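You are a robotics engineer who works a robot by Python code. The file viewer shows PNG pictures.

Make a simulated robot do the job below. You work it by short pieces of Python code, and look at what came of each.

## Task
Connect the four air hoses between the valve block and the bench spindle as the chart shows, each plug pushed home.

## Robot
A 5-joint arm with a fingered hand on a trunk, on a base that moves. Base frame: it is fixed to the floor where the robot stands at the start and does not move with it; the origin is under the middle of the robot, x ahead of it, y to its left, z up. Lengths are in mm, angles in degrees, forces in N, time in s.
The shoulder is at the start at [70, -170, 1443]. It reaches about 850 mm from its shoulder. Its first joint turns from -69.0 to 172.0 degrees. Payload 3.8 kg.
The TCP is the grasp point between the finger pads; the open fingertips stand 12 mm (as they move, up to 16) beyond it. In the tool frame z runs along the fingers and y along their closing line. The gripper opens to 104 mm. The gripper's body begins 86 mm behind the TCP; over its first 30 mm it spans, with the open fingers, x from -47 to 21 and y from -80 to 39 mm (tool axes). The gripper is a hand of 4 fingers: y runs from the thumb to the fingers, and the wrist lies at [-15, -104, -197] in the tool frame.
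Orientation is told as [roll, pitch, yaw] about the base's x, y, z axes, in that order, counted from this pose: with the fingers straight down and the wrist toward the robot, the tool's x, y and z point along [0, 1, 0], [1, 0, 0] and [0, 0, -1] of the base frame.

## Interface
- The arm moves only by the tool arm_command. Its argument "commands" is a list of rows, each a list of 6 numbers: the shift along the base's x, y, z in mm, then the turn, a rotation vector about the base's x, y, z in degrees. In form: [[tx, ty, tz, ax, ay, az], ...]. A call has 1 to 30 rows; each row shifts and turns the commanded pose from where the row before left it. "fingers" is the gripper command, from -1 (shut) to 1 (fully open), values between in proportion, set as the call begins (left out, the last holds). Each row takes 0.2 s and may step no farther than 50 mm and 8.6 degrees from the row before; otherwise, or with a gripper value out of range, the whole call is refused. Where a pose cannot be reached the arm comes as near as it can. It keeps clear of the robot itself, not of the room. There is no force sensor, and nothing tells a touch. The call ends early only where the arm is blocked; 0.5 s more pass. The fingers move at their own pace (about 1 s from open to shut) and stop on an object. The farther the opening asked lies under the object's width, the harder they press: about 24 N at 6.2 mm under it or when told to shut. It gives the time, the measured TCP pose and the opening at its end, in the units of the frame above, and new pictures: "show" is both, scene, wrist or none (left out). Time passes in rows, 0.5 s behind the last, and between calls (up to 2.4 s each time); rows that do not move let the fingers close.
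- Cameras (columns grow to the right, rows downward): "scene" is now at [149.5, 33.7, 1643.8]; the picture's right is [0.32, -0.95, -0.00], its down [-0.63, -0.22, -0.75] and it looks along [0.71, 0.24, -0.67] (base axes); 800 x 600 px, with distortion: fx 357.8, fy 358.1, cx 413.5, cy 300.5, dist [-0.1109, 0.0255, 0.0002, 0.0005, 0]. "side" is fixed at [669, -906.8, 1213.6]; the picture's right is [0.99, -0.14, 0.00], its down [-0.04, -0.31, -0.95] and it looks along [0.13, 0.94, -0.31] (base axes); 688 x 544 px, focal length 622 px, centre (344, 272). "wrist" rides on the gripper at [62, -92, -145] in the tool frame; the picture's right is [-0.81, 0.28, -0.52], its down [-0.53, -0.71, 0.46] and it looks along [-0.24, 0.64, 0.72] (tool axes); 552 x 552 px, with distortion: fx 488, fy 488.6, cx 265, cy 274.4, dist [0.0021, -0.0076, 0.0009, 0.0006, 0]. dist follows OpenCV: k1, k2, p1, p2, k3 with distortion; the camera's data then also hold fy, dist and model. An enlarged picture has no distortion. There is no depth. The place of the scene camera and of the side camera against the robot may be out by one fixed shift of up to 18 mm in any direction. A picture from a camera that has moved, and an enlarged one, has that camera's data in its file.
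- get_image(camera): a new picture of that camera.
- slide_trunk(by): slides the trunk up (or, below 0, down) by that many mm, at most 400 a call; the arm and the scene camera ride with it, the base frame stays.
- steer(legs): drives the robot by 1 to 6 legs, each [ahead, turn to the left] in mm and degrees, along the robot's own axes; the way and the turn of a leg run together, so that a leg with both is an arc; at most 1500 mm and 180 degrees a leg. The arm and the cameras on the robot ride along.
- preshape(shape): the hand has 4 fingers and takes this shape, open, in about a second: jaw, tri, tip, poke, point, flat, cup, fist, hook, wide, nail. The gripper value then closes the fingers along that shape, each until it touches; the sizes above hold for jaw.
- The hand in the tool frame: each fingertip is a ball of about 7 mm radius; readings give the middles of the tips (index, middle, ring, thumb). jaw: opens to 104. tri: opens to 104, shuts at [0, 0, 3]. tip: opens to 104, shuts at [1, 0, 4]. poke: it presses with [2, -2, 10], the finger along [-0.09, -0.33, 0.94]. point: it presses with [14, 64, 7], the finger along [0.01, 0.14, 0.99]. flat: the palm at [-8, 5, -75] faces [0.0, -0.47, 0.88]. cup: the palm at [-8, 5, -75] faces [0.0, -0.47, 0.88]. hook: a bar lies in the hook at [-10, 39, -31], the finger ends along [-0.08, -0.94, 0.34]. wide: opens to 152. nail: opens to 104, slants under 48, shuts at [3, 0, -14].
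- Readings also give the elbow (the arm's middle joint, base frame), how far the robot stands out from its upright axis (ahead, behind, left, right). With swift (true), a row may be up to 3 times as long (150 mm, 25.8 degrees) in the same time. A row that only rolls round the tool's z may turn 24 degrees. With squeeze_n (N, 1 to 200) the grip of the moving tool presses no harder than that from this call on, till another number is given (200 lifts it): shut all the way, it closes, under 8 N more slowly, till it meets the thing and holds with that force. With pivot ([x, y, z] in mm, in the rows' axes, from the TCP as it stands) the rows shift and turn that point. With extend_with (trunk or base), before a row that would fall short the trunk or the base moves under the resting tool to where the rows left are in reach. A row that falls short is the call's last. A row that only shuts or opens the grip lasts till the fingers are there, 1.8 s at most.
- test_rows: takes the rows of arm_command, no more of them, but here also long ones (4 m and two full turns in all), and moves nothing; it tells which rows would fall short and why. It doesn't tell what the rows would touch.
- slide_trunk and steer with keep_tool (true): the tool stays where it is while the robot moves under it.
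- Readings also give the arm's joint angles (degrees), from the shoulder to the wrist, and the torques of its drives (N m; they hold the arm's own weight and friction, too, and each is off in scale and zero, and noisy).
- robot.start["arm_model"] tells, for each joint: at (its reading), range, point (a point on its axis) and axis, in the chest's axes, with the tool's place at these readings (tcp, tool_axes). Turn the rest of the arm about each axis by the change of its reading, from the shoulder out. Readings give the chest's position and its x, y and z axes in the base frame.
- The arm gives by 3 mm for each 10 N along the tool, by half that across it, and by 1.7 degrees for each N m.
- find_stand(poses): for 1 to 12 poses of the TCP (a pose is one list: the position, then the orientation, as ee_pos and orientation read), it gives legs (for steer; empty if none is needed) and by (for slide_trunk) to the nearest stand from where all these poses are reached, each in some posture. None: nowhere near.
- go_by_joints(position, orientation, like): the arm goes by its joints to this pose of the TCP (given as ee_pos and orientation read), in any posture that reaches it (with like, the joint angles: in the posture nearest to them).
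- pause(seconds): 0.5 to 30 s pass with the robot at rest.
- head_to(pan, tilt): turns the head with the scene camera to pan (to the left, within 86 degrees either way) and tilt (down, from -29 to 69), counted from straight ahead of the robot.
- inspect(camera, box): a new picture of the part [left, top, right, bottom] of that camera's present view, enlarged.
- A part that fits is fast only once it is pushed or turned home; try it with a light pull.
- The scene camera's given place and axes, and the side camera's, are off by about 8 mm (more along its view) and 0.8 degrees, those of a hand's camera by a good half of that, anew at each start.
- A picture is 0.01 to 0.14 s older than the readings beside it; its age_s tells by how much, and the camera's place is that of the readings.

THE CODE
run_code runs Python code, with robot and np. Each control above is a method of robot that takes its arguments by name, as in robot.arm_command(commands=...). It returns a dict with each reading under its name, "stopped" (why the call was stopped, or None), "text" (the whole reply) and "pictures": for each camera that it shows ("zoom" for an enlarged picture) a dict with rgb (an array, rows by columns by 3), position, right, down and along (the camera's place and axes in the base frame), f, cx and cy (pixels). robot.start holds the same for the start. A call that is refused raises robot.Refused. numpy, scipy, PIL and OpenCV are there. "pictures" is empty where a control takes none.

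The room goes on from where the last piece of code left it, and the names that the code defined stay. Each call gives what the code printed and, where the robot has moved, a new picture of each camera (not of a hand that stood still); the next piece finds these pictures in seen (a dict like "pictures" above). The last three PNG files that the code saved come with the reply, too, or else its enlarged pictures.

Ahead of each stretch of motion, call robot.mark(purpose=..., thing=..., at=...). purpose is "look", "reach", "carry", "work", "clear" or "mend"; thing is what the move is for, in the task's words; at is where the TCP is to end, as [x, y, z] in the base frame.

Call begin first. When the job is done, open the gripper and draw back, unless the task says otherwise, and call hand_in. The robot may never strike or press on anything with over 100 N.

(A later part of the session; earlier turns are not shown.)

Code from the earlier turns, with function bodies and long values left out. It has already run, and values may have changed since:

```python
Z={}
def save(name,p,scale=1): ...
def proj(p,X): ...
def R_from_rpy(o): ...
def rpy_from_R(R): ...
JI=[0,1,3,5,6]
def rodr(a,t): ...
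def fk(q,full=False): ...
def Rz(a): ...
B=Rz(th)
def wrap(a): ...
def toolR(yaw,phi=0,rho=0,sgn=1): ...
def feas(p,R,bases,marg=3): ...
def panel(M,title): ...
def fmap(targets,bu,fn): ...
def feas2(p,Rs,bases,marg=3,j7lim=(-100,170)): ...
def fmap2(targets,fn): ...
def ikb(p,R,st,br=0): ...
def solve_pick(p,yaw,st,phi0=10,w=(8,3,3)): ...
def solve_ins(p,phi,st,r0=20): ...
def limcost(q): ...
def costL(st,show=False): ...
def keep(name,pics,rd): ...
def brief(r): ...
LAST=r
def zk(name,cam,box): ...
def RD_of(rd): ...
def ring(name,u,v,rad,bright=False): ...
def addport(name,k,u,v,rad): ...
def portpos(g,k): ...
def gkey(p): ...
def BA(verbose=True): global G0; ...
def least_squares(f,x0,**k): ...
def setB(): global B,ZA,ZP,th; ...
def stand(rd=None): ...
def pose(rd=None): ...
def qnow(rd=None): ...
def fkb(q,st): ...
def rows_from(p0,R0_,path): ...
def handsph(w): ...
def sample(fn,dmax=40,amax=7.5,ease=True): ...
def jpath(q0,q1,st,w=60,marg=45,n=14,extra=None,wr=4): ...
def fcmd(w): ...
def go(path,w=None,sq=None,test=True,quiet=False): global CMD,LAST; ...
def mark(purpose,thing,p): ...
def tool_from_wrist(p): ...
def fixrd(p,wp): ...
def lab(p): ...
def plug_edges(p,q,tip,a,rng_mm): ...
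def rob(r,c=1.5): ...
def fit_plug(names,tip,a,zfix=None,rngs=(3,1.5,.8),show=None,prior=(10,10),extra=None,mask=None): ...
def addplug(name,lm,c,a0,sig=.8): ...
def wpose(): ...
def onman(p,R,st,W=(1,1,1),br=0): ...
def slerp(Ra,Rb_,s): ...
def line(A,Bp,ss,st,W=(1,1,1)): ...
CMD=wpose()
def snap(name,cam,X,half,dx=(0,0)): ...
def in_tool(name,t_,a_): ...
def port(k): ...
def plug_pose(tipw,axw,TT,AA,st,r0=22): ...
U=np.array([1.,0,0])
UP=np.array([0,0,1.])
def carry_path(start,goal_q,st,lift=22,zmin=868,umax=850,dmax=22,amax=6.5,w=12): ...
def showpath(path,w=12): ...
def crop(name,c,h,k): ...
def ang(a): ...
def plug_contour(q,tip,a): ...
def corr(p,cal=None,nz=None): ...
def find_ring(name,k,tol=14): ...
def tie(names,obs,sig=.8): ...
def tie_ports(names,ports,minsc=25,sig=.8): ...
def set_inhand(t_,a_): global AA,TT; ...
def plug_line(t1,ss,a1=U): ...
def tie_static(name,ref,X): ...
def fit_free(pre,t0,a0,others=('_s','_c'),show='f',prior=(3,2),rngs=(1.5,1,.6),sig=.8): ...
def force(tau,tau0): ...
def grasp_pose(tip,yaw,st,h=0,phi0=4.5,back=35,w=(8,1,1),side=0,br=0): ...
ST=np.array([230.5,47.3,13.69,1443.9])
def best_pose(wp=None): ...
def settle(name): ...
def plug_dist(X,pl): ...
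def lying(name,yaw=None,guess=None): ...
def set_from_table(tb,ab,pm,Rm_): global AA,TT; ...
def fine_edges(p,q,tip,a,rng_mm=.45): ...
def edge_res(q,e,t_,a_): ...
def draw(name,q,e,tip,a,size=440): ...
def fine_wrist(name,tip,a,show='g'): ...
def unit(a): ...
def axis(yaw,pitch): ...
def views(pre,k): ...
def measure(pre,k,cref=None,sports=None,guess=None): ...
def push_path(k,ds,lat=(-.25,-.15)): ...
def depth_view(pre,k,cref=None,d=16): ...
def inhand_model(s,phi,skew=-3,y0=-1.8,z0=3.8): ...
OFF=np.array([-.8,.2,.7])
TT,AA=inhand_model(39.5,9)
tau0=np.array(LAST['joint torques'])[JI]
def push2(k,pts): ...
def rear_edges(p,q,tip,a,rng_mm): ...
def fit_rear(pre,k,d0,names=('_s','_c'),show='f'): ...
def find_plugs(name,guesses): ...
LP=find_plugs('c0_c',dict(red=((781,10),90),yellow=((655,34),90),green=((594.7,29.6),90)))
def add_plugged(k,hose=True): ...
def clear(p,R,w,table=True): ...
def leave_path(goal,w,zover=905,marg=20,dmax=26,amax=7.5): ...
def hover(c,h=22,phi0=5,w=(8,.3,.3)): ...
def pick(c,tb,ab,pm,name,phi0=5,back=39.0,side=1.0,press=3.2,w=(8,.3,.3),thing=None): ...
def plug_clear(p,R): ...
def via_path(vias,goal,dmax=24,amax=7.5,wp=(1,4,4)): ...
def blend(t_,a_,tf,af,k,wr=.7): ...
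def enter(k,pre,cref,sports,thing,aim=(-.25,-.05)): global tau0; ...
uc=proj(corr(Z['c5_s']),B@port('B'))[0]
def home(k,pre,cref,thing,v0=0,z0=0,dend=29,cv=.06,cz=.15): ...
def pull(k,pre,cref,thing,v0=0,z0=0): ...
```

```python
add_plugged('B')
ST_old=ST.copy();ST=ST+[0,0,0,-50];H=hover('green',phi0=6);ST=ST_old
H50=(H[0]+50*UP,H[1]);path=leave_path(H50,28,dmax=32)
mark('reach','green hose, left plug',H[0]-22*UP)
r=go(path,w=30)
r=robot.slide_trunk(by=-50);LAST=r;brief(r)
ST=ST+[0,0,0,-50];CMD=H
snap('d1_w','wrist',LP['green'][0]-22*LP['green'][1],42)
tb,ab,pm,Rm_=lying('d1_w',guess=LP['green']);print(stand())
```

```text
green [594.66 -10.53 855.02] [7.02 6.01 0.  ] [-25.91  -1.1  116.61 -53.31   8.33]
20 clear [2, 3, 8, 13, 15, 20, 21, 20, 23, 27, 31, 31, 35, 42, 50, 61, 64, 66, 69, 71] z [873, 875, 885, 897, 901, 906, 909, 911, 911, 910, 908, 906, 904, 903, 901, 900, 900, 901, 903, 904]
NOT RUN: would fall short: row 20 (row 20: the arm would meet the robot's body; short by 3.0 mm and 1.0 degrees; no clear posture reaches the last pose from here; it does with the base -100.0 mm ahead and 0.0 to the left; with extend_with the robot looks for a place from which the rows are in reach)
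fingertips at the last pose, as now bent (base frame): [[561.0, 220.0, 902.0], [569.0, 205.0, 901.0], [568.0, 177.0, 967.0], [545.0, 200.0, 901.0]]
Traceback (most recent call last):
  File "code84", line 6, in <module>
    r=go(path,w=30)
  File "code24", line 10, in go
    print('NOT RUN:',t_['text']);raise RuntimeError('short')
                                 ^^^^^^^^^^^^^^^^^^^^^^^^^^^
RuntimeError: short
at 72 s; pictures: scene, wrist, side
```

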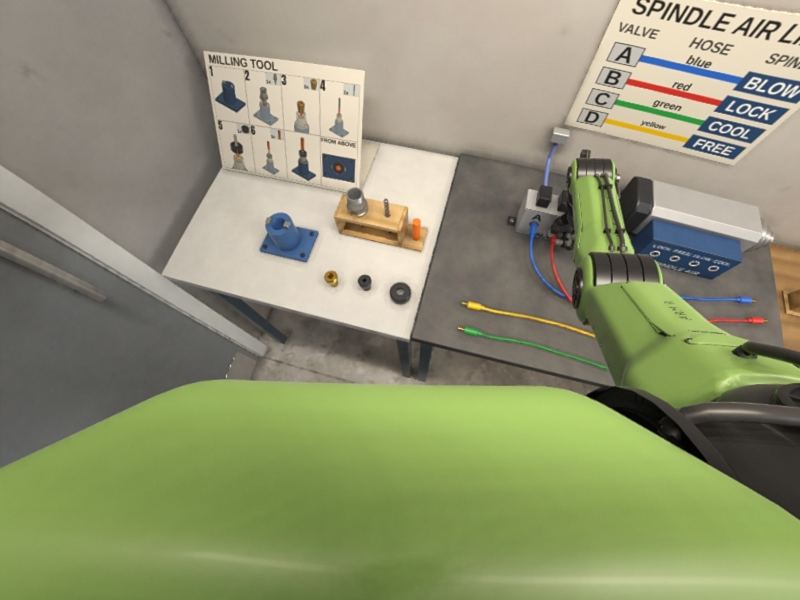

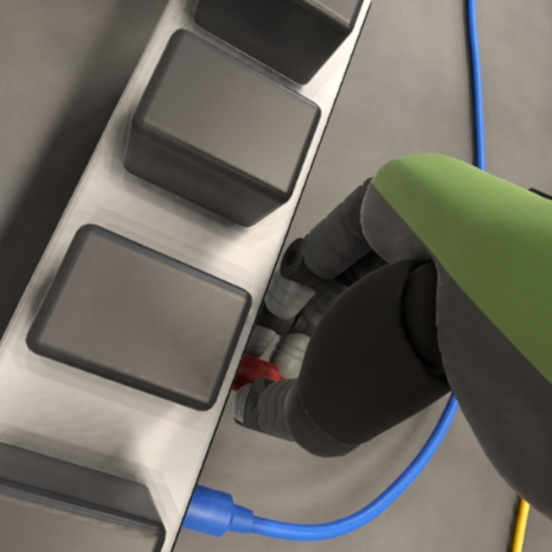

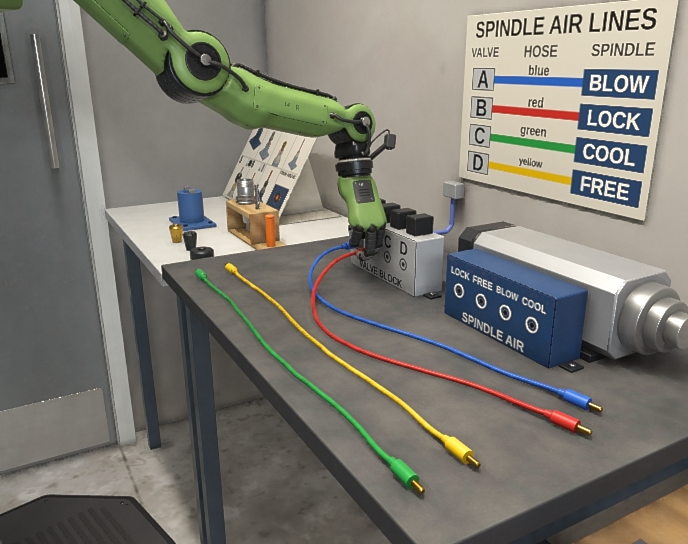

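```python
pre_=path[:-4]
def okq(q,base=None):
    base=base or pre_;qa=ikb(*base[-1],ST)[0]
    pth=base+[fkb(qa+(np.array(q)-qa)*s,ST) for s in np.linspace(0,1,9)[1:]]
    t_=robot.test_rows(commands=rows_from(*CMD,pth))['text']
    return 'ok' if 'every row' in t_ else t_.split('(')[1][:45]
for dz in(45,0,-25,-50):
    for h in(0,22):
        q=grasp_pose(LP['green'][0],ang(LP['green'][1])[0],ST+[0,0,0,dz],phi0=6,back=39.3,w=(8,.3,.3),h=h)[3];print(dz,h,q,okq(q))
for j2 in(-.5,0,.5,1,2): print(j2,okq([-26,j2,112,-49,8]))
q=grasp_pose(LP['yellow'][0],ang(LP['yellow'][1])[0],ST+[0,0,0,-50],phi0=6,back=39.3,w=(8,.3,.3),h=20)[3];print(q,okq(q))
```

```text
45 0 [-20.32  -0.74  88.53 -30.8    8.81] ok
45 22 [-21.94  -0.8   94.45 -35.11   8.73] ok
0 0 [-23.34  -0.87 100.27 -39.52   8.65] ok
0 22 [-24.42  -0.93 105.53 -43.71   8.56] ok
-25 0 [-24.55  -0.94 106.23 -44.28   8.55] ok
-25 22 [-25.33  -1.01 111.21 -48.48   8.45] row 24: the arm would meet the robot's body; 
-50 0 [-25.42  -1.02 111.87 -49.05   8.44] row 24: the arm would meet the robot's body; 
-50 22 [-25.91  -1.1  116.61 -53.31   8.33] row 24: the arm would meet the robot's body; 
-0.5 ok
0 ok
0.5 ok
1 ok
2 ok
[-15.65   0.57 109.29 -56.25  10.86] ok
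at 72 s; pictures: scene, wrist, side
```

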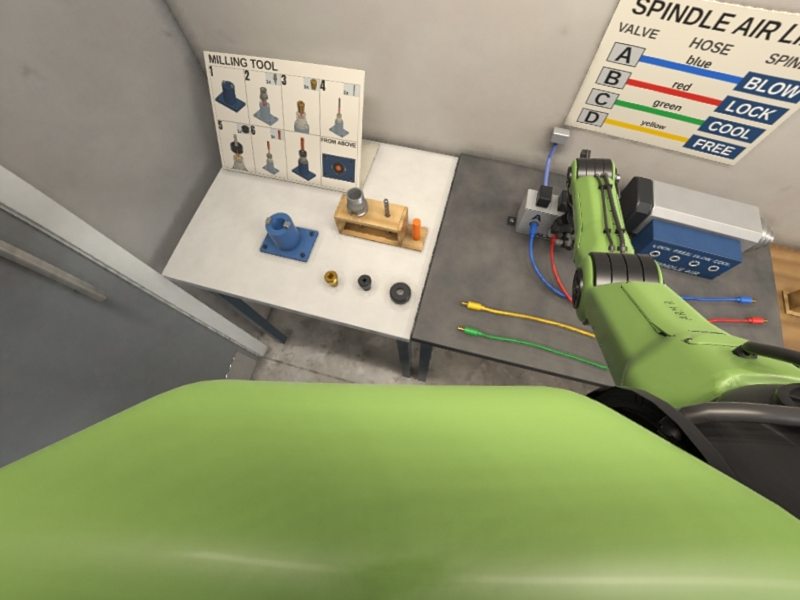

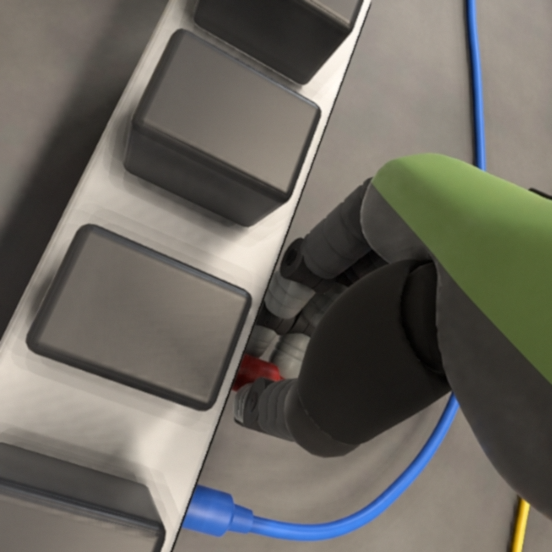

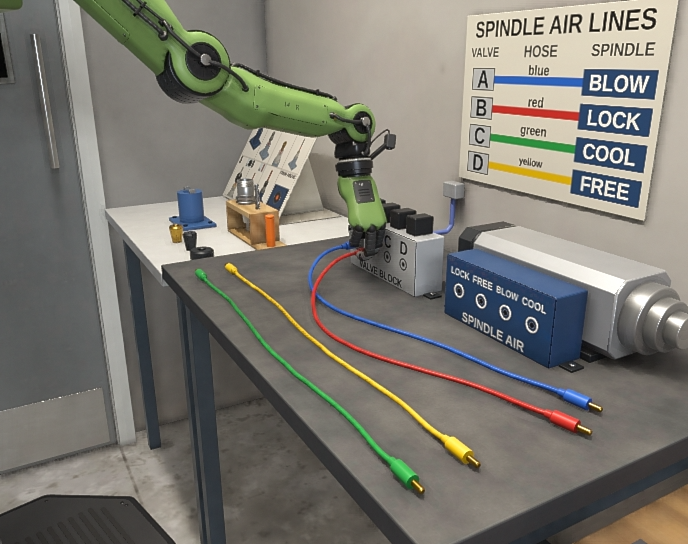

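```python
H=hover('green',phi0=6.3,h=20);path=leave_path(H,28,dmax=32)
mark('reach','green hose, left plug',H[0]-20*UP)
r=go(path,w=30)
snap('d1_w','wrist',LP['green'][0]-22*LP['green'][1],42)
tb,ab,pm,Rm_=lying('d1_w',guess=LP['green']);print(stand())
```

```text
green [594.66 -10.55 853.07] [6.5  6.31 0.  ] [-24.38  -0.88 105.06 -43.24   9.12]
20 clear [2, 3, 8, 13, 16, 19, 21, 20, 22, 27, 30, 31, 33, 38, 43, 51, 47, 38, 26, 19] z [873, 875, 885, 897, 901, 906, 909, 911, 911, 910, 909, 907, 904, 900, 896, 890, 882, 872, 860, 852]
t 77.4 pos [595.96 -13.1  854.1 ] err [ 0.   -2.25  1.63] rot err [ 0.35 -0.26 -0.62] w 28.9
  tips [[9.2, 22.3, 3.4], [-9.1, 21.4, 4.1], [-25.0, -7.4, -56.2], [-0.2, -23.2, 3.4]] q [-24.6  -0.5 105.4 -43.    9.9] tau [ 1.55 -0.44  6.15  0.6   0.04] st [ 231.     47.02   13.69 1443.  ]
plug [593.78  29.34 828.4 ] [89.95 -0.01] {'n': [60], 'med': 0.08, 'pin': 0.03, 'body': -0.06, 'rim': 0.15, 'tip': -0.14}
hand [595.36 -12.5  853.87] off [-0.6  -1.66  1.4 ] | in hand: skew 5.6 at x=0 [ 0.   -1.47 25.62] s 39.1
[ 231.     47.02   13.69 1443.  ]
at 77 s; pictures: scene, wrist, side, f.png
```

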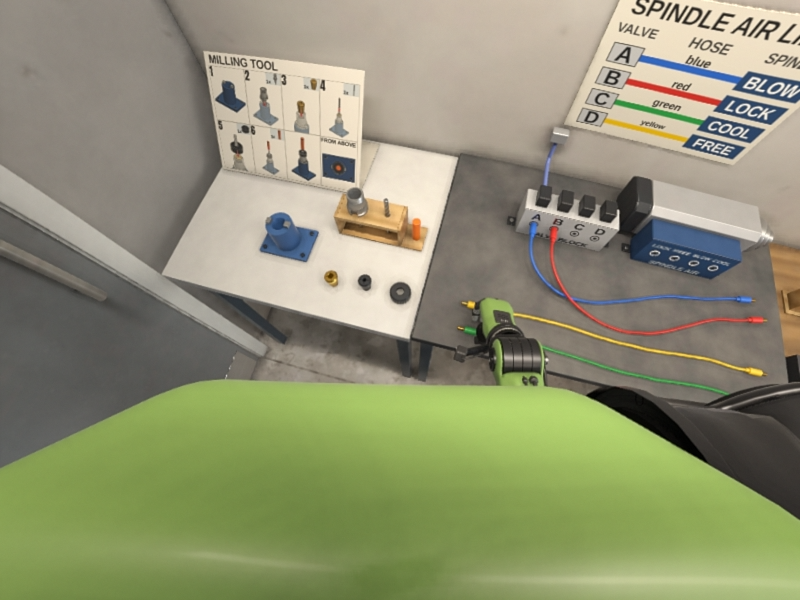

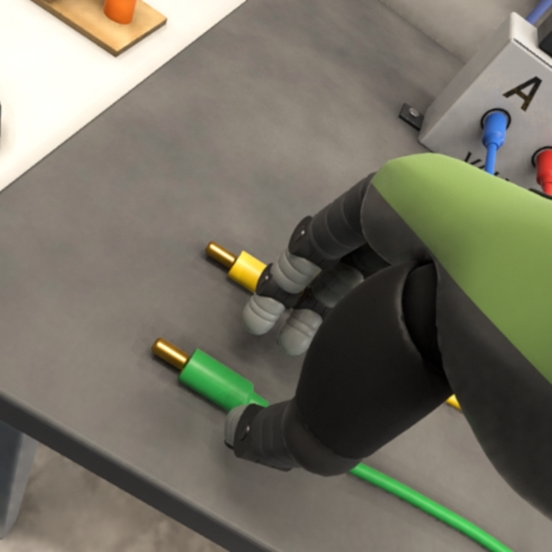

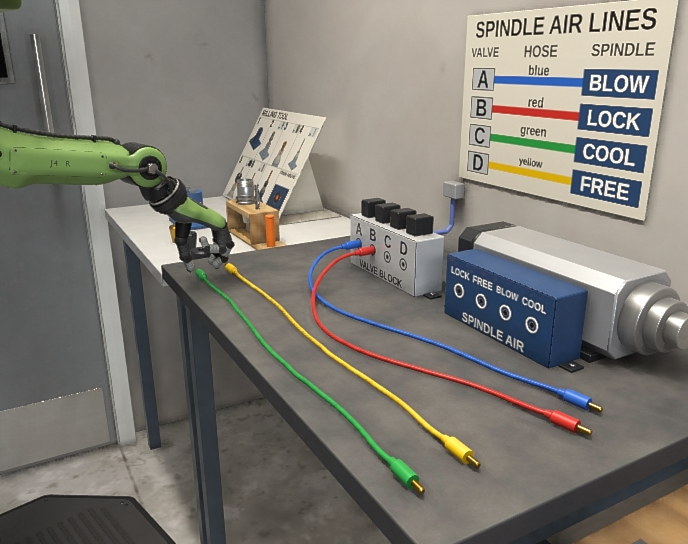

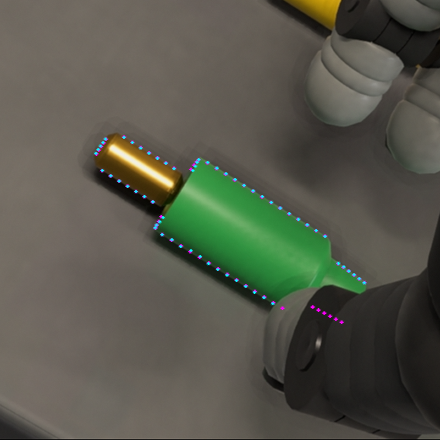

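```python
tb2=(tb*[.5,.7,1]+LP['green'][0]*[.5,.3,0])
tb,ab,pm,Rm_=pick('green',tb2,ab,pm,'d2_w',phi0=6.2,side=0,press=3.6,thing='green hose, left plug')
```

```text
grasp [594.37 -10.12 833.05] [6.26 6.21 0.  ]
NOT RUN: would fall short: row 1, 2, 3 (row 1: the arm would meet the robot's body; short by 4.0 mm and 0.0 degrees; no clear posture reaches the last pose from here; it does with the base -100.0 mm ahead and 0.0 to the left; with extend_with the robot looks for a place from which the rows are in reach)
fingertips at the last pose, as now bent (base frame): [[572.0, 228.0, 830.0], [580.0, 212.0, 828.0], [564.0, 178.0, 885.0], [536.0, 199.0, 830.0]]
Traceback (most recent call last):
  File "code87", line 3, in <module>
    tb,ab,pm,Rm_=pick('green',tb2,ab,pm,'d2_w',phi0=6.2,side=0,press=3.6,thing='green hose, left plug')
                 ~~~~^^^^^^^^^^^^^^^^^^^^^^^^^^^^^^^^^^^^^^^^^^^^^^^^^^^^^^^^^^^^^^^^^^^^^^^^^^^^^^^^^^
  File "code76", line 7, in pick
    go(line(CMD,G,[.35,.8,1],ST),quiet=True)
    ~~^^^^^^^^^^^^^^^^^^^^^^^^^^^^^^^^^^^^^^
  File "code24", line 10, in go
    print('NOT RUN:',t_['text']);raise RuntimeError('short')
                                 ^^^^^^^^^^^^^^^^^^^^^^^^^^^
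RuntimeError: short
at 77 s; pictures: scene, wrist, side
```

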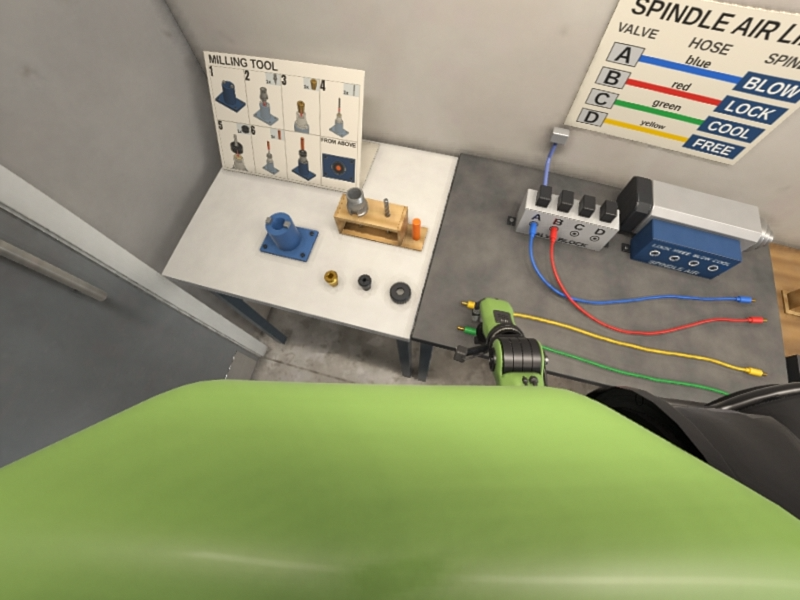

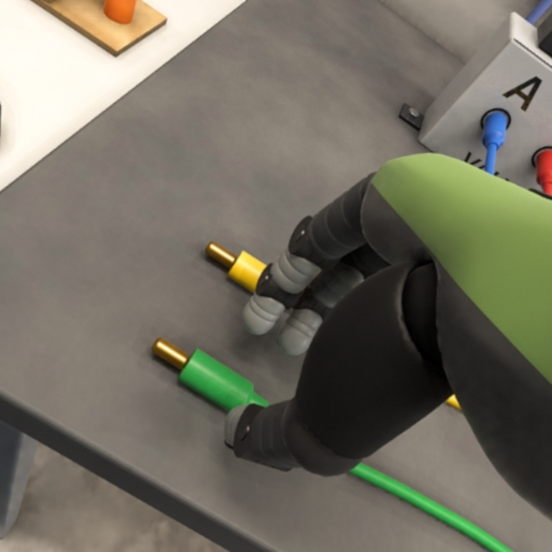

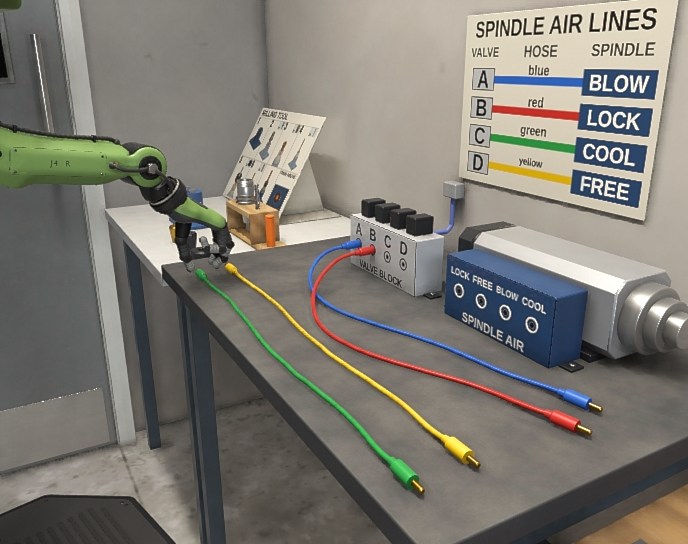

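```python
off=pm-CMD[0];off[2]=1.0
for phi0,back,side in((6.2,39.8,1),(7,39.3,1),(7,39.8,1.5),(7.5,39.5,1.5),(8,39.3,1)):
    pg,Rg,x,q_=grasp_pose(tb2,ang(ab)[0],ST,phi0=phi0,back=back,w=(8,.3,.3),side=side);p1=pg-off;G=(p1,onman(p1,Rg,ST))
    mid=CMD[0]+(p1-CMD[0])*[.5,0,.5];pth=[(mid,onman(mid,slerp(CMD[1],G[1],.6),ST)),G,(p1-3.6*UP,onman(p1-3.6*UP,Rg,ST))]
    print(phi0,back,side,ikb(*G,ST)[0],robot.test_rows(commands=rows_from(*CMD,pth))['text'].split('\n')[0][:90])
```

```text
6.2 39.8 1 [-23.07  -0.95  99.86 -39.36   8.97] would fall short: row 2 (row 2: the arm would meet the robot's body; short by 9.0 mm and 0
7 39.3 1 [-23.15  -0.91  99.83 -39.12  10.33] would fall short: row 2 (row 2: the arm would meet the robot's body; short by 6.0 mm and 0
7 39.8 1.5 [-23.1   -0.83  99.79 -39.14  10.46] every row is in reach
7.5 39.5 1.5 [-23.16  -0.8   99.77 -38.98  11.3 ] every row is in reach
8 39.3 1 [-23.3   -0.78  99.8  -38.77  12.14] every row is in reach
at 77 s; pictures: scene, wrist, side
```

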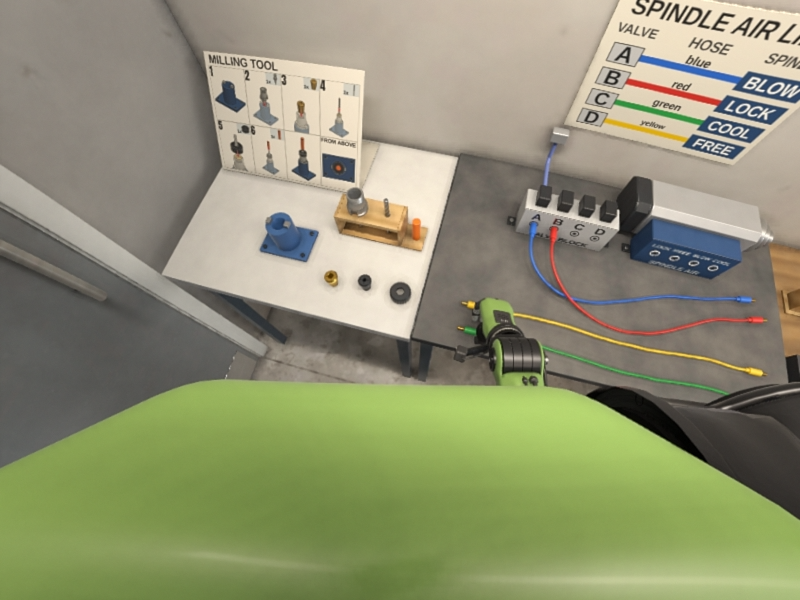

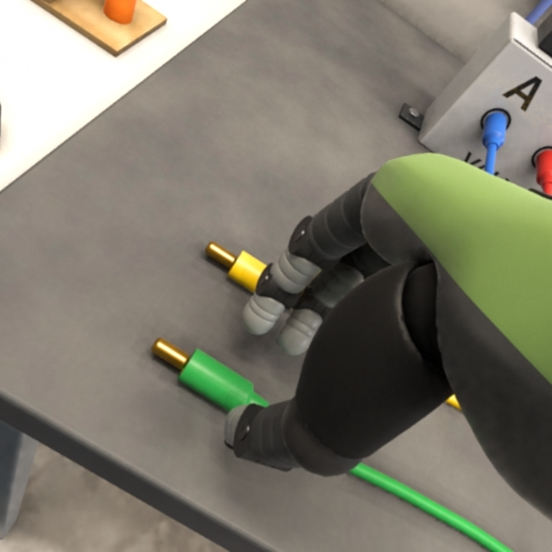

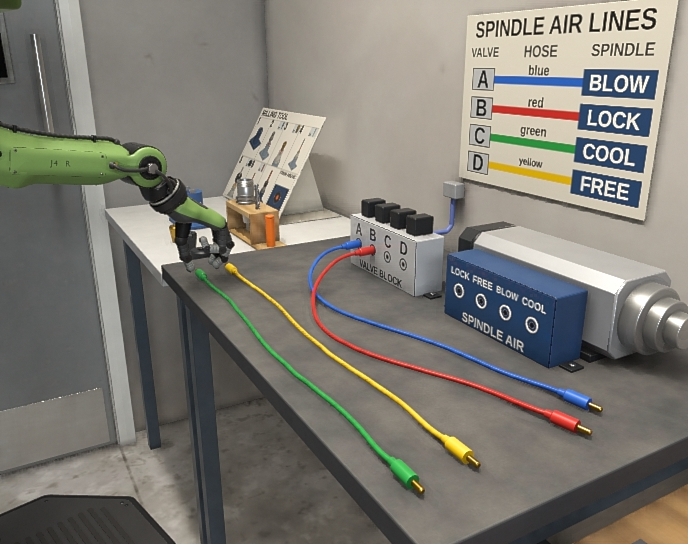

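```python
import inspect as _i
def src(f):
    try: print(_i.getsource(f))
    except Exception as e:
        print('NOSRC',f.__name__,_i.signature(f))
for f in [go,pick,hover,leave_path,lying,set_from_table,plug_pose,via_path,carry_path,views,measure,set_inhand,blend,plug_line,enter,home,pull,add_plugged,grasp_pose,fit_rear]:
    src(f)
print(CMD,ST)
```

```text
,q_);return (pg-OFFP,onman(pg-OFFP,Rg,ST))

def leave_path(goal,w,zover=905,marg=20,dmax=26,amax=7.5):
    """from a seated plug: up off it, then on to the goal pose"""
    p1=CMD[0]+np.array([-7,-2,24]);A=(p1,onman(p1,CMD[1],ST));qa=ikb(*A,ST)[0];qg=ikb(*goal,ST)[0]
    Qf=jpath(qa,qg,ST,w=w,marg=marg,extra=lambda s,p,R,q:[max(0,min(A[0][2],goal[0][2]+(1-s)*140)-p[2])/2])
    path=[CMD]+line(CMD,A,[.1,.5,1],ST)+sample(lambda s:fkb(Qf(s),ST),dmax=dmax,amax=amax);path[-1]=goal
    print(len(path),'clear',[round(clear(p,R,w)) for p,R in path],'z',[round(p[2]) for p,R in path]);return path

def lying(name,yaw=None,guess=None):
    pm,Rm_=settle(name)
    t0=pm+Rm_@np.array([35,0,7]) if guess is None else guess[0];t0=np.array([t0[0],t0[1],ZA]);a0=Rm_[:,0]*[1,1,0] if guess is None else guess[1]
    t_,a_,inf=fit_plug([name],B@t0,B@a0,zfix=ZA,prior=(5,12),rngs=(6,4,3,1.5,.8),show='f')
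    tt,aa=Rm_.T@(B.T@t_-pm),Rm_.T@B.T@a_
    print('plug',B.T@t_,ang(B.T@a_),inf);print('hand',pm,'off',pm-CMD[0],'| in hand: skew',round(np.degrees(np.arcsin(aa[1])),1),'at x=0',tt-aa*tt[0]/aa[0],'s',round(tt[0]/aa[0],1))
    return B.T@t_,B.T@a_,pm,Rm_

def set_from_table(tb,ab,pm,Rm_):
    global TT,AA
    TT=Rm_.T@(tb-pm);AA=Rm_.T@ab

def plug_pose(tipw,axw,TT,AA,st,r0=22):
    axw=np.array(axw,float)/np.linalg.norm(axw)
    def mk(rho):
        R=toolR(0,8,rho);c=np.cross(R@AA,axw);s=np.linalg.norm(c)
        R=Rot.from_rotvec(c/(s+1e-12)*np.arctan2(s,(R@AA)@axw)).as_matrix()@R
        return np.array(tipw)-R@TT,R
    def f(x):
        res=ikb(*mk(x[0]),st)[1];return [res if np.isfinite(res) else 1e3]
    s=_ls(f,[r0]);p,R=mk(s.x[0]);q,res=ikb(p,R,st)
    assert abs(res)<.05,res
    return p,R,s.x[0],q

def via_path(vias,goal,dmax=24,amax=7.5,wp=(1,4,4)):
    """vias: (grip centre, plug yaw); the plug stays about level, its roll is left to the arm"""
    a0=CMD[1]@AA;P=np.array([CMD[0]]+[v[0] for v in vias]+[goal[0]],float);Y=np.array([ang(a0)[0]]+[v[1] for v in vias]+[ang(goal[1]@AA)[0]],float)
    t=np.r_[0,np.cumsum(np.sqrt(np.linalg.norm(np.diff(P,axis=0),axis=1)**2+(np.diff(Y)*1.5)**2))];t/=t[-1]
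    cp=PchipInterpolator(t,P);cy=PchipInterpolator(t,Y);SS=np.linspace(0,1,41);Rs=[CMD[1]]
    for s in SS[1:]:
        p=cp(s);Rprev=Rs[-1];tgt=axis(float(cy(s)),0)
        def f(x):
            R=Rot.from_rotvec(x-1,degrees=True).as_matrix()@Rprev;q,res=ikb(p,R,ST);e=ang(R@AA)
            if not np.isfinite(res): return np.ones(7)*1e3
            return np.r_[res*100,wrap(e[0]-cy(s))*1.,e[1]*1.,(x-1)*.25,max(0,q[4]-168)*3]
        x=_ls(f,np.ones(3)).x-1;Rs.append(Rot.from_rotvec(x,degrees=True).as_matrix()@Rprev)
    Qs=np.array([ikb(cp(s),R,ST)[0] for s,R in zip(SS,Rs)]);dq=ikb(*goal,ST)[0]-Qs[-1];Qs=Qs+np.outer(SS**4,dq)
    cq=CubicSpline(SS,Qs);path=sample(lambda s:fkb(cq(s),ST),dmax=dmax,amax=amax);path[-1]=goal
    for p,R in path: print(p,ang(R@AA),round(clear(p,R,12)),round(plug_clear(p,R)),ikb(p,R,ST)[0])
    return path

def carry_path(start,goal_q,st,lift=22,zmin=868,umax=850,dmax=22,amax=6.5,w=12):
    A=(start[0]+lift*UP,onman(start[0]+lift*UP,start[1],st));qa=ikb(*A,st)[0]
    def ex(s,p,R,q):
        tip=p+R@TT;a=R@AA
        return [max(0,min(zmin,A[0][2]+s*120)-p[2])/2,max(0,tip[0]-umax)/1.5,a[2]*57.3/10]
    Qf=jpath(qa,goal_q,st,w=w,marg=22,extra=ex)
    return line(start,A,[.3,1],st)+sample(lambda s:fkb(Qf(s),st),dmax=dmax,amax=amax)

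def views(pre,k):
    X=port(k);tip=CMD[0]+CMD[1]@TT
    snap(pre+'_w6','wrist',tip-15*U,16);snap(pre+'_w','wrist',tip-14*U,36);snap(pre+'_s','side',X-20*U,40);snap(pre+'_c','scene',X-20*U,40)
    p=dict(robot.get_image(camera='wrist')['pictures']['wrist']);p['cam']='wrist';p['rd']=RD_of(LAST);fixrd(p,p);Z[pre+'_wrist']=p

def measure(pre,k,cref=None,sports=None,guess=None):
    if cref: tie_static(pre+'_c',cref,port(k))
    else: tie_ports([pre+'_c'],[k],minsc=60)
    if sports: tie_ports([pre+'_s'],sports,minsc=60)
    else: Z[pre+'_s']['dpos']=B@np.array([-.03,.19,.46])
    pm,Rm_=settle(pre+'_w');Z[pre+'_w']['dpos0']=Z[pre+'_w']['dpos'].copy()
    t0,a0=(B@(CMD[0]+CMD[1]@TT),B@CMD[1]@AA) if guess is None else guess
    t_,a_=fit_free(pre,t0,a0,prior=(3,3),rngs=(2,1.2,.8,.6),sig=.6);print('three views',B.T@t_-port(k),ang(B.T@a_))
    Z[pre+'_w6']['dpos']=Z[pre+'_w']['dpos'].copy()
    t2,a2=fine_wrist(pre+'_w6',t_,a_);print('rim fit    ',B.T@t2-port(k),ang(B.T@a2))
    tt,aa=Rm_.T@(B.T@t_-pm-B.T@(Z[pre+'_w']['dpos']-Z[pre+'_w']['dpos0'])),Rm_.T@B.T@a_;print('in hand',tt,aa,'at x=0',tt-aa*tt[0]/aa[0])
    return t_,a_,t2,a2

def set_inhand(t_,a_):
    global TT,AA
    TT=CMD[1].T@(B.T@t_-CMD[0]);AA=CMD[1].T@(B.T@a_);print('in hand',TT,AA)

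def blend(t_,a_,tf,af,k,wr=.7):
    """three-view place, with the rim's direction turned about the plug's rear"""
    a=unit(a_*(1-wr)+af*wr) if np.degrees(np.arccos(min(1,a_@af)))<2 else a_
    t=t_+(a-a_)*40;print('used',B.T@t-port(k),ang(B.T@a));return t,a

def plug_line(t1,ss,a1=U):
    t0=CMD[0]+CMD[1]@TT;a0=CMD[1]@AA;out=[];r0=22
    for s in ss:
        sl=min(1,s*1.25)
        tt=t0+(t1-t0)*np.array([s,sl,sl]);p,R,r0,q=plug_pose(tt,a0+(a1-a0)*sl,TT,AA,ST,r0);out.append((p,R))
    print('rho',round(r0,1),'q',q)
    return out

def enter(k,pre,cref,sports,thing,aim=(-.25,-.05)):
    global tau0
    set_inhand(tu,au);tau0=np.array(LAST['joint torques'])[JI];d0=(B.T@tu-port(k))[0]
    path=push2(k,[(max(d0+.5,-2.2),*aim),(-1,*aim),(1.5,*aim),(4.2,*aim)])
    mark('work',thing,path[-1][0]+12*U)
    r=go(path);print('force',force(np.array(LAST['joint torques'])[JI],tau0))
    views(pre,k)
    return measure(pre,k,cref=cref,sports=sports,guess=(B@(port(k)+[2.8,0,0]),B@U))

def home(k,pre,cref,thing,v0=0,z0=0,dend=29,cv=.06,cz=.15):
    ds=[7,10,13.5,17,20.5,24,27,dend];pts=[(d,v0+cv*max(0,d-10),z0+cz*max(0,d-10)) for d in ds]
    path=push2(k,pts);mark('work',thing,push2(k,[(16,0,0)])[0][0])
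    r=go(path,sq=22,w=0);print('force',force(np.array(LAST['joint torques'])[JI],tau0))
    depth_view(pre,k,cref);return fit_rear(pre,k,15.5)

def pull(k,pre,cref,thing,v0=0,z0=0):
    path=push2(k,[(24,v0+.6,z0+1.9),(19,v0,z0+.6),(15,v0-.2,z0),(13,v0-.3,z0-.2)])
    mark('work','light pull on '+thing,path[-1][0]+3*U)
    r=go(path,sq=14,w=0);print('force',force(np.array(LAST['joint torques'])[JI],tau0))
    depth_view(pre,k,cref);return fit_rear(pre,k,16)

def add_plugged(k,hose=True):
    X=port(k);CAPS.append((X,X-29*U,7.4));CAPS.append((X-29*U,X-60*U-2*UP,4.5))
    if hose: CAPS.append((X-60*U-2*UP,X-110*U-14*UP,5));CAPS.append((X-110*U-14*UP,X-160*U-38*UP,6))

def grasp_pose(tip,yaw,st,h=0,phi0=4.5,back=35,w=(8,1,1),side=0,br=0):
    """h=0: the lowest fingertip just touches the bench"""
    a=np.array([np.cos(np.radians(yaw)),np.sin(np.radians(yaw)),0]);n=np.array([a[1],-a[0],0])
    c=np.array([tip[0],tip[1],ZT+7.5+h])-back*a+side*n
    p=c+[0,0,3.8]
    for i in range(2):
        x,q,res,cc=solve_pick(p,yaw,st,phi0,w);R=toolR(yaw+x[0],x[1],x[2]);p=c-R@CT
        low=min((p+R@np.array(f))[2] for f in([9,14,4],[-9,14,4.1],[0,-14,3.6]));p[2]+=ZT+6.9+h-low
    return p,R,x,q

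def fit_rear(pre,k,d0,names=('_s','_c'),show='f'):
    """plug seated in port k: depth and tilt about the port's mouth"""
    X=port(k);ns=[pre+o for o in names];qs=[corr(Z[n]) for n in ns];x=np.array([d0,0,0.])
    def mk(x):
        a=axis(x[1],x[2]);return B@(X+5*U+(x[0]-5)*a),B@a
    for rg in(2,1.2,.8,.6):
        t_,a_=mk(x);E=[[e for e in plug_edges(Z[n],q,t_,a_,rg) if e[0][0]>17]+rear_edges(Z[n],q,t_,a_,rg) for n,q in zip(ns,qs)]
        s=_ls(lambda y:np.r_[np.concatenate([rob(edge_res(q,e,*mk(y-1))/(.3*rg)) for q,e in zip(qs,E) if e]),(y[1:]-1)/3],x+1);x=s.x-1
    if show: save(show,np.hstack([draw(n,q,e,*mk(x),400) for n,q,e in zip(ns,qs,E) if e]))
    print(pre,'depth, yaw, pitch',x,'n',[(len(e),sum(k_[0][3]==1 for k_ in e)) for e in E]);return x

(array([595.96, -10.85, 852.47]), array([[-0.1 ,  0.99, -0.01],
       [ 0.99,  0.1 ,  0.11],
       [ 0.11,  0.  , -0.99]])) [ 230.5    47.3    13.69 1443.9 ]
at 77 s; pictures: none, as the robot has not moved
```

```python
off=pm-CMD[0];off[2]=1.0
pg,Rg,x,q_=grasp_pose(tb2,ang(ab)[0],ST,phi0=7,back=39.8,w=(8,.3,.3),side=1.5);print('grasp',pg,x,q_)
p1=pg-off;G=(p1,onman(p1,Rg,ST));p2=p1-3.4*UP
midp=CMD[0]+(p1-CMD[0])*np.array([.5,0,.5]);mid=(midp,onman(midp,slerp(CMD[1],G[1],.6),ST))
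pth=[mid,G,(p2,onman(p2,Rg,ST))]
print(robot.test_rows(commands=rows_from(*CMD,pth))['text'])
print([ikb(*a,ST)[0] for a in pth])
```

```text
grasp [595.86 -10.97 833.17] [5.02 7.01 0.  ] [-23.31  -0.64 100.15 -39.28  10.62]
every row is in reach
fingertips at the last pose, as now bent (base frame): [[574.0, 227.0, 827.0], [581.0, 211.0, 824.0], [566.0, 177.0, 882.0], [537.0, 199.0, 826.0]]
[array([-23.7 ,  -0.7 , 102.35, -41.15,  10.05]), array([-23.1 ,  -0.83,  99.79, -39.14,  10.46]), array([-22.91,  -0.82,  98.95, -38.49,  10.46])]
at 77 s; pictures: scene, wrist, side
```

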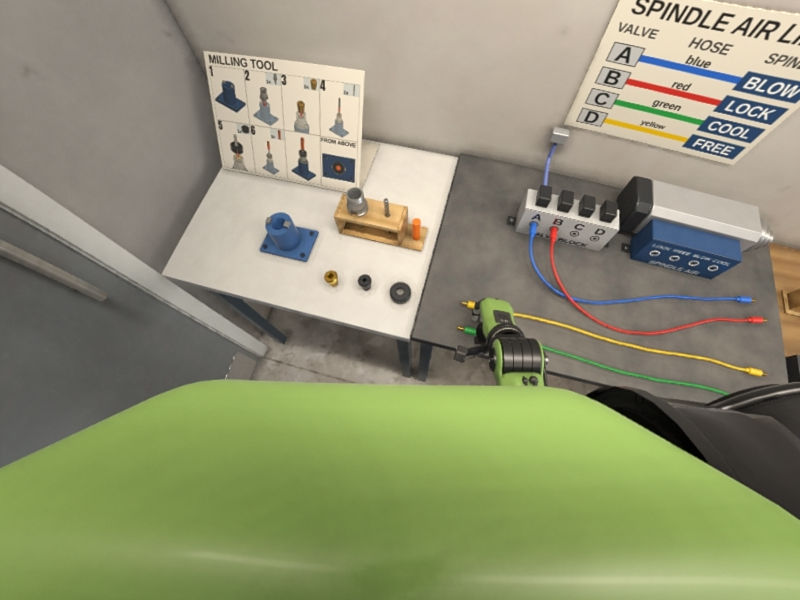

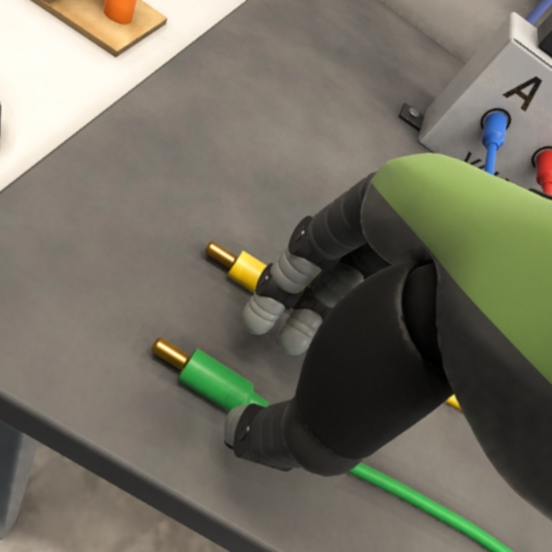

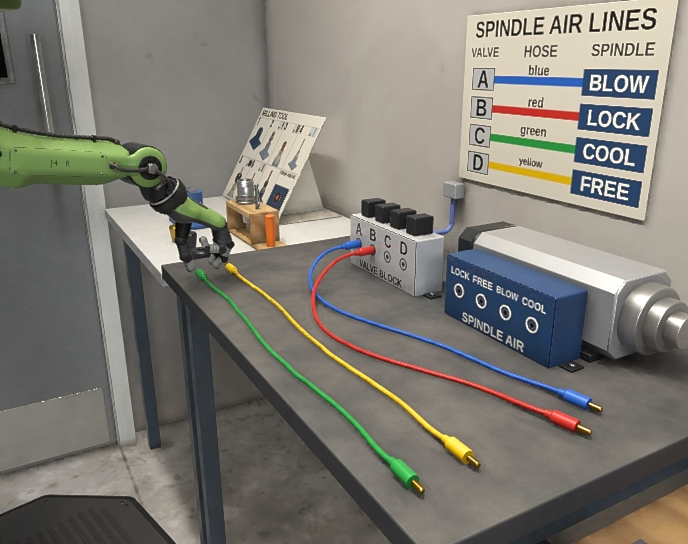

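```python
mark('reach','green hose plug',pg)
go([mid,G],quiet=True)
go([(p2,onman(p2,Rg,ST))]*4,w=0,sq=12)
snap('g1','wrist',CMD[0]+CMD[1]@np.array([16,0,6]),38)
pm,Rm_=best_pose();t0=pm+Rm_@np.array([39.8,-3,8])
tb,ab,pm,Rm_=lying('g1',guess=(t0,unit(Rm_[:,0]*[1,1,0])))
```

```text
t 79.4 pos [597.49 -11.12 832.2 ] err [ 1.03 -1.81  3.43] rot err [ 0.16 -0.5  -0.32] w 12.2
  tips [[9.0, 11.3, 3.3], [-8.5, 9.6, 2.7], [-25.0, -7.4, -56.2], [-0.5, -16.6, 3.3]] q [-23.3  -0.6 100.1 -38.5  10.9] tau [-0.85  0.32  4.15 -0.25 -0.06] st [ 230.76   47.22   13.7  1443.  ]
plug [592.53  29.05 828.4 ] [93.03 -0.  ] {'n': [56], 'med': 0.06, 'pin': 0.04, 'body': 0.01, 'rim': 0.28, 'tip': -0.02}
hand [597.6  -10.46 832.25] off [ 1.14 -1.14  3.48] | in hand: skew 1.7 at x=0 [ 0.   -3.01  3.85] s 39.3
at 79 s; pictures: scene, wrist, side, f.png
```

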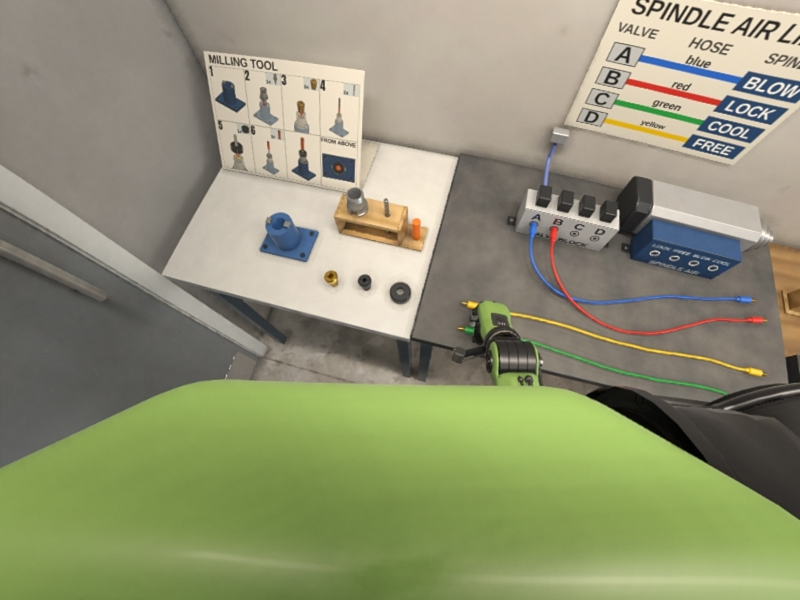

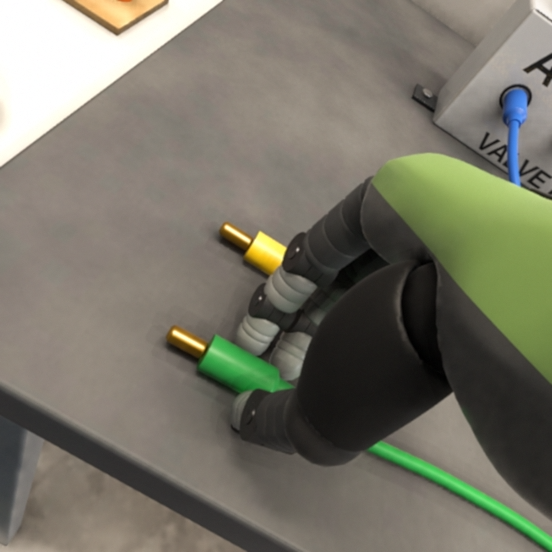

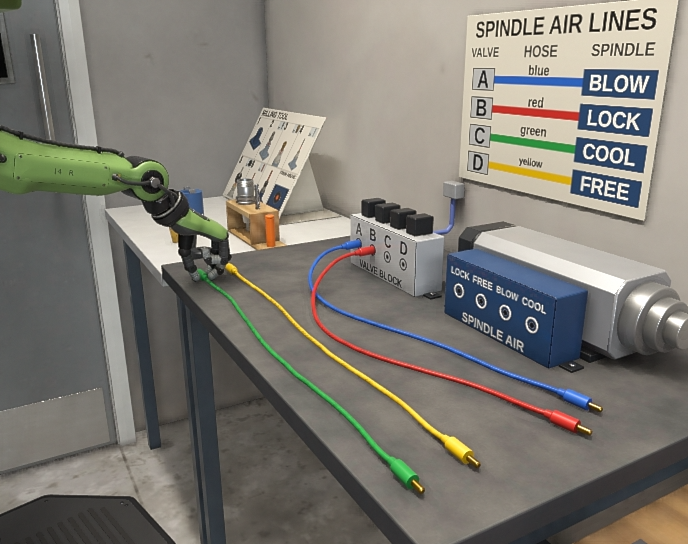

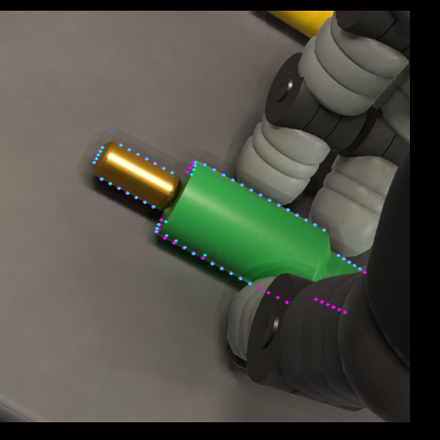

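```python
set_from_table(tb,ab,pm,Rm_);print(TT,AA)
ST2=ST+np.array([0,0,0,-50.])
pp,Rp,rho,qp=plug_pose(port('C')-22*U-OFF,U,TT,AA,ST2);print(pp,rho,qp)
goal=(pp+50*UP,Rp)
c0=CMD[0]
path=via_path([(c0+[3,-1,12],93),(c0+[18,-12,45],88),((690,-85,905),55),((770,-160,922),16)],goal)
print(robot.test_rows(commands=rows_from(*CMD,path))['text'])
```

```text
[39.01 -1.84  8.76] [0.99 0.03 0.12]
[ 817.65 -197.5   872.78] 17.896767419328214 [ 18.41  20.9   73.46 -88.58  99.42]
[599.25 -10.19 840.09] [93.06 -0.  ] 7 120 [-23.16  -0.62 101.48 -40.72  10.89]
[606.96 -15.29 861.54] [91.12  0.34] 28 115 [-22.25   0.47 106.07 -48.17  13.82]
[618.72 -24.55 877.48] [86.71  0.32] 42 108 [-18.67   2.36 108.46 -59.25  19.59]
[633.74 -36.64 886.69] [80.55  0.16] 51 100 [-14.91   4.6  108.35 -66.94  26.81]
[649.66 -49.93 893.26] [73.61  0.08] 57 89 [-11.84   6.84 107.4  -71.76  34.46]
[665.6  -63.53 898.31] [66.44  0.05] 61 76 [ -9.18   8.94 106.02 -75.16  42.01]
[681.42 -77.28 902.66] [59.19  0.03] 55 67 [ -6.69  10.87 104.36 -77.87  49.36]
[697.03 -91.19 907.02] [51.91  0.03] 50 59 [ -4.28  12.65 102.53 -80.28  56.46]
[ 711.58 -104.86  911.24] [44.61  0.03] 49 53 [ -1.98  14.23 100.6  -82.55  63.35]
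[ 725.58 -118.44  915.09] [37.31  0.03] 49 48 [  0.33  15.64  98.43 -84.65  70.02]
[ 739.76 -132.18  918.38] [30.01  0.03] 43 51 [  2.78  16.9   95.83 -86.53  76.45]
[ 754.86 -146.4   920.88] [22.7   0.03] 44 47 [  5.52  18.03  92.54 -88.07  82.63]
[ 771.88 -161.43  922.12] [15.45  0.03] 47 44 [  8.75  19.05  88.14 -89.03  88.43]
[ 789.99 -176.23  922.57] [8.83 0.03] 50 46 [ 12.37  19.89  82.84 -89.31  93.38]
[ 808.5  -190.53  922.83] [2.83 0.03] 50 30 [ 16.32  20.59  76.79 -88.97  97.56]
[ 817.65 -197.5   922.78] [-0.  0.] 43 20 [ 18.41  20.9   73.46 -88.58  99.42]
every row is in reach
fingertips at the last pose, as now bent (base frame): [[845.0, 110.0, 919.0], [828.0, 105.0, 918.0], [806.0, 94.0, 976.0], [825.0, 131.0, 927.0]]
at 79 s; pictures: scene, wrist, side
```

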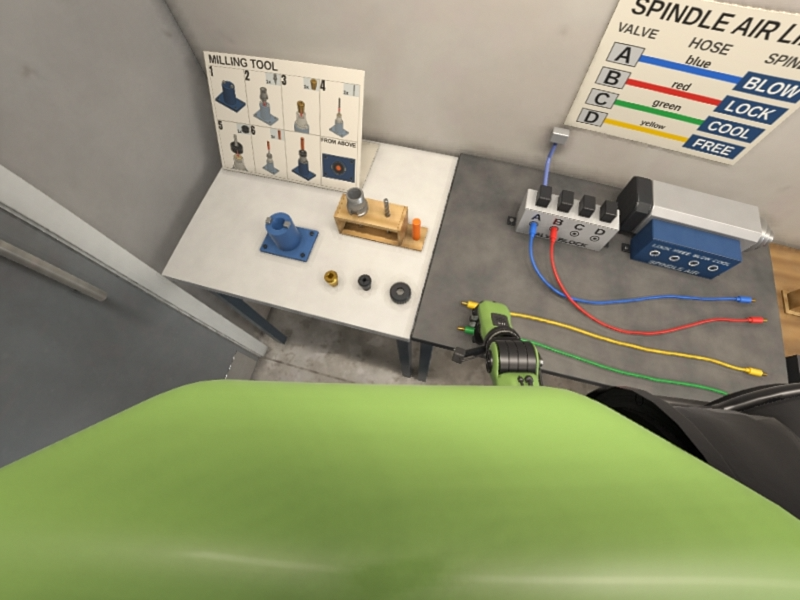

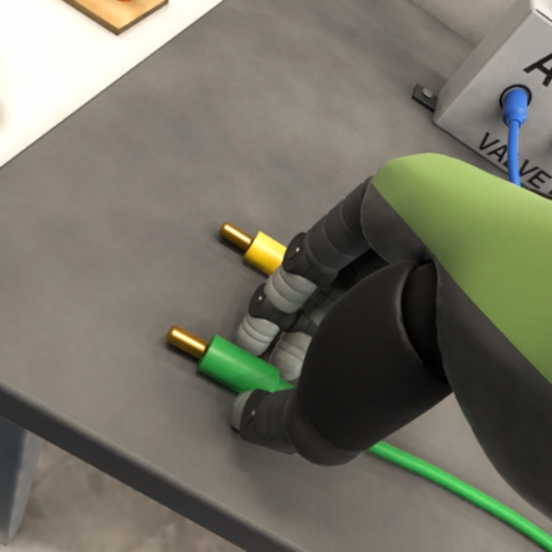

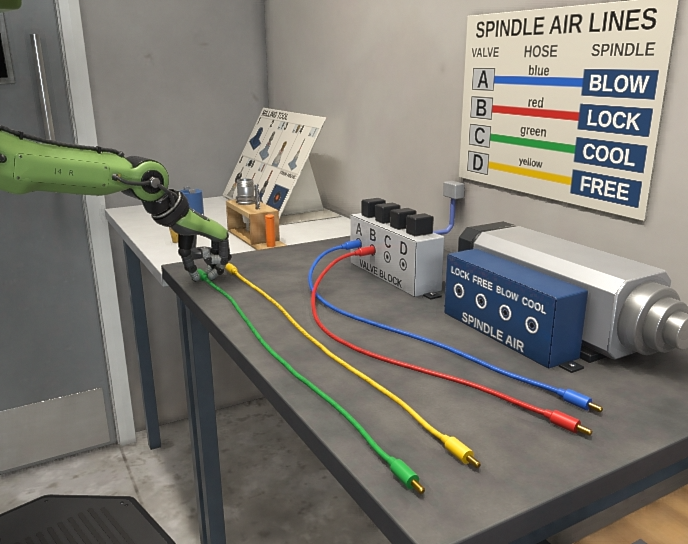

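```python
path=via_path([(c0+[3,-1,12],93),(c0+[22,-4,45],85),((695,-40,905),55),((788,-135,922),17)],goal)
print(robot.test_rows(commands=rows_from(*CMD,path))['text'])
```

```text
[599.25 -10.22 840.12] [93.05 -0.  ] 7 120 [-23.16  -0.61 101.49 -40.72  10.89]
[608.17 -11.69 860.3 ] [90.28  0.69] 26 115 [-20.92   0.1  105.59 -50.96  14.64]
[616.46 -12.91 871.85] [86.37  0.72] 36 113 [-16.79   0.78 106.73 -62.27  19.25]
[628.35 -15.45 880.84] [81.32  0.34] 44 108 [-12.29   1.67 106.03 -71.28  24.8 ]
[644.99 -20.09 889.25] [74.75  0.14] 52 100 [ -8.31   2.91 104.62 -77.07  31.75]
[663.3  -26.21 896.08] [67.65  0.07] 58 92 [ -4.95   4.26 102.86 -80.67  39.05]
[681.92 -33.62 901.62] [60.41  0.04] 62 84 [ -1.95   5.62 100.86 -83.13  46.31]
[700.29 -42.84 906.31] [53.11  0.03] 56 77 [  0.75   7.04  98.72 -84.92  53.48]
[718.84 -55.72 910.72] [45.86  0.02] 51 67 [  3.19   8.72  96.53 -86.18  60.47]
[736.21 -71.   914.52] [39.14  0.02] 43 56 [  5.37  10.48  94.28 -87.05  66.79]
[752.3  -87.76 917.65] [32.82  0.02] 40 48 [  7.42  12.23  91.87 -87.68  72.57]
[ 767.27 -105.64  920.06] [26.68  0.02] 42 43 [  9.43  13.93  89.18 -88.15  77.99]
[ 781.16 -124.46  921.64] [20.52  0.02] 39 44 [ 11.46  15.57  86.13 -88.48  83.26]
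[ 793.8  -144.18  922.28] [14.21  0.02] 36 39 [ 13.53  17.12  82.68 -88.67  88.49]
[ 804.61 -164.98  922.64] [8.28 0.03] 44 34 [ 15.5   18.66  79.13 -88.73  93.21]
[ 813.79 -186.55  922.84] [2.71 0.03] 45 24 [ 17.44  20.17  75.41 -88.64  97.44]
[ 817.65 -197.5   922.78] [-0.  0.] 43 20 [ 18.41  20.9   73.46 -88.58  99.42]
every row is in reach
fingertips at the last pose, as now bent (base frame): [[845.0, 110.0, 919.0], [828.0, 105.0, 918.0], [807.0, 94.0, 976.0], [826.0, 131.0, 927.0]]
at 79 s; pictures: scene, wrist, side
```

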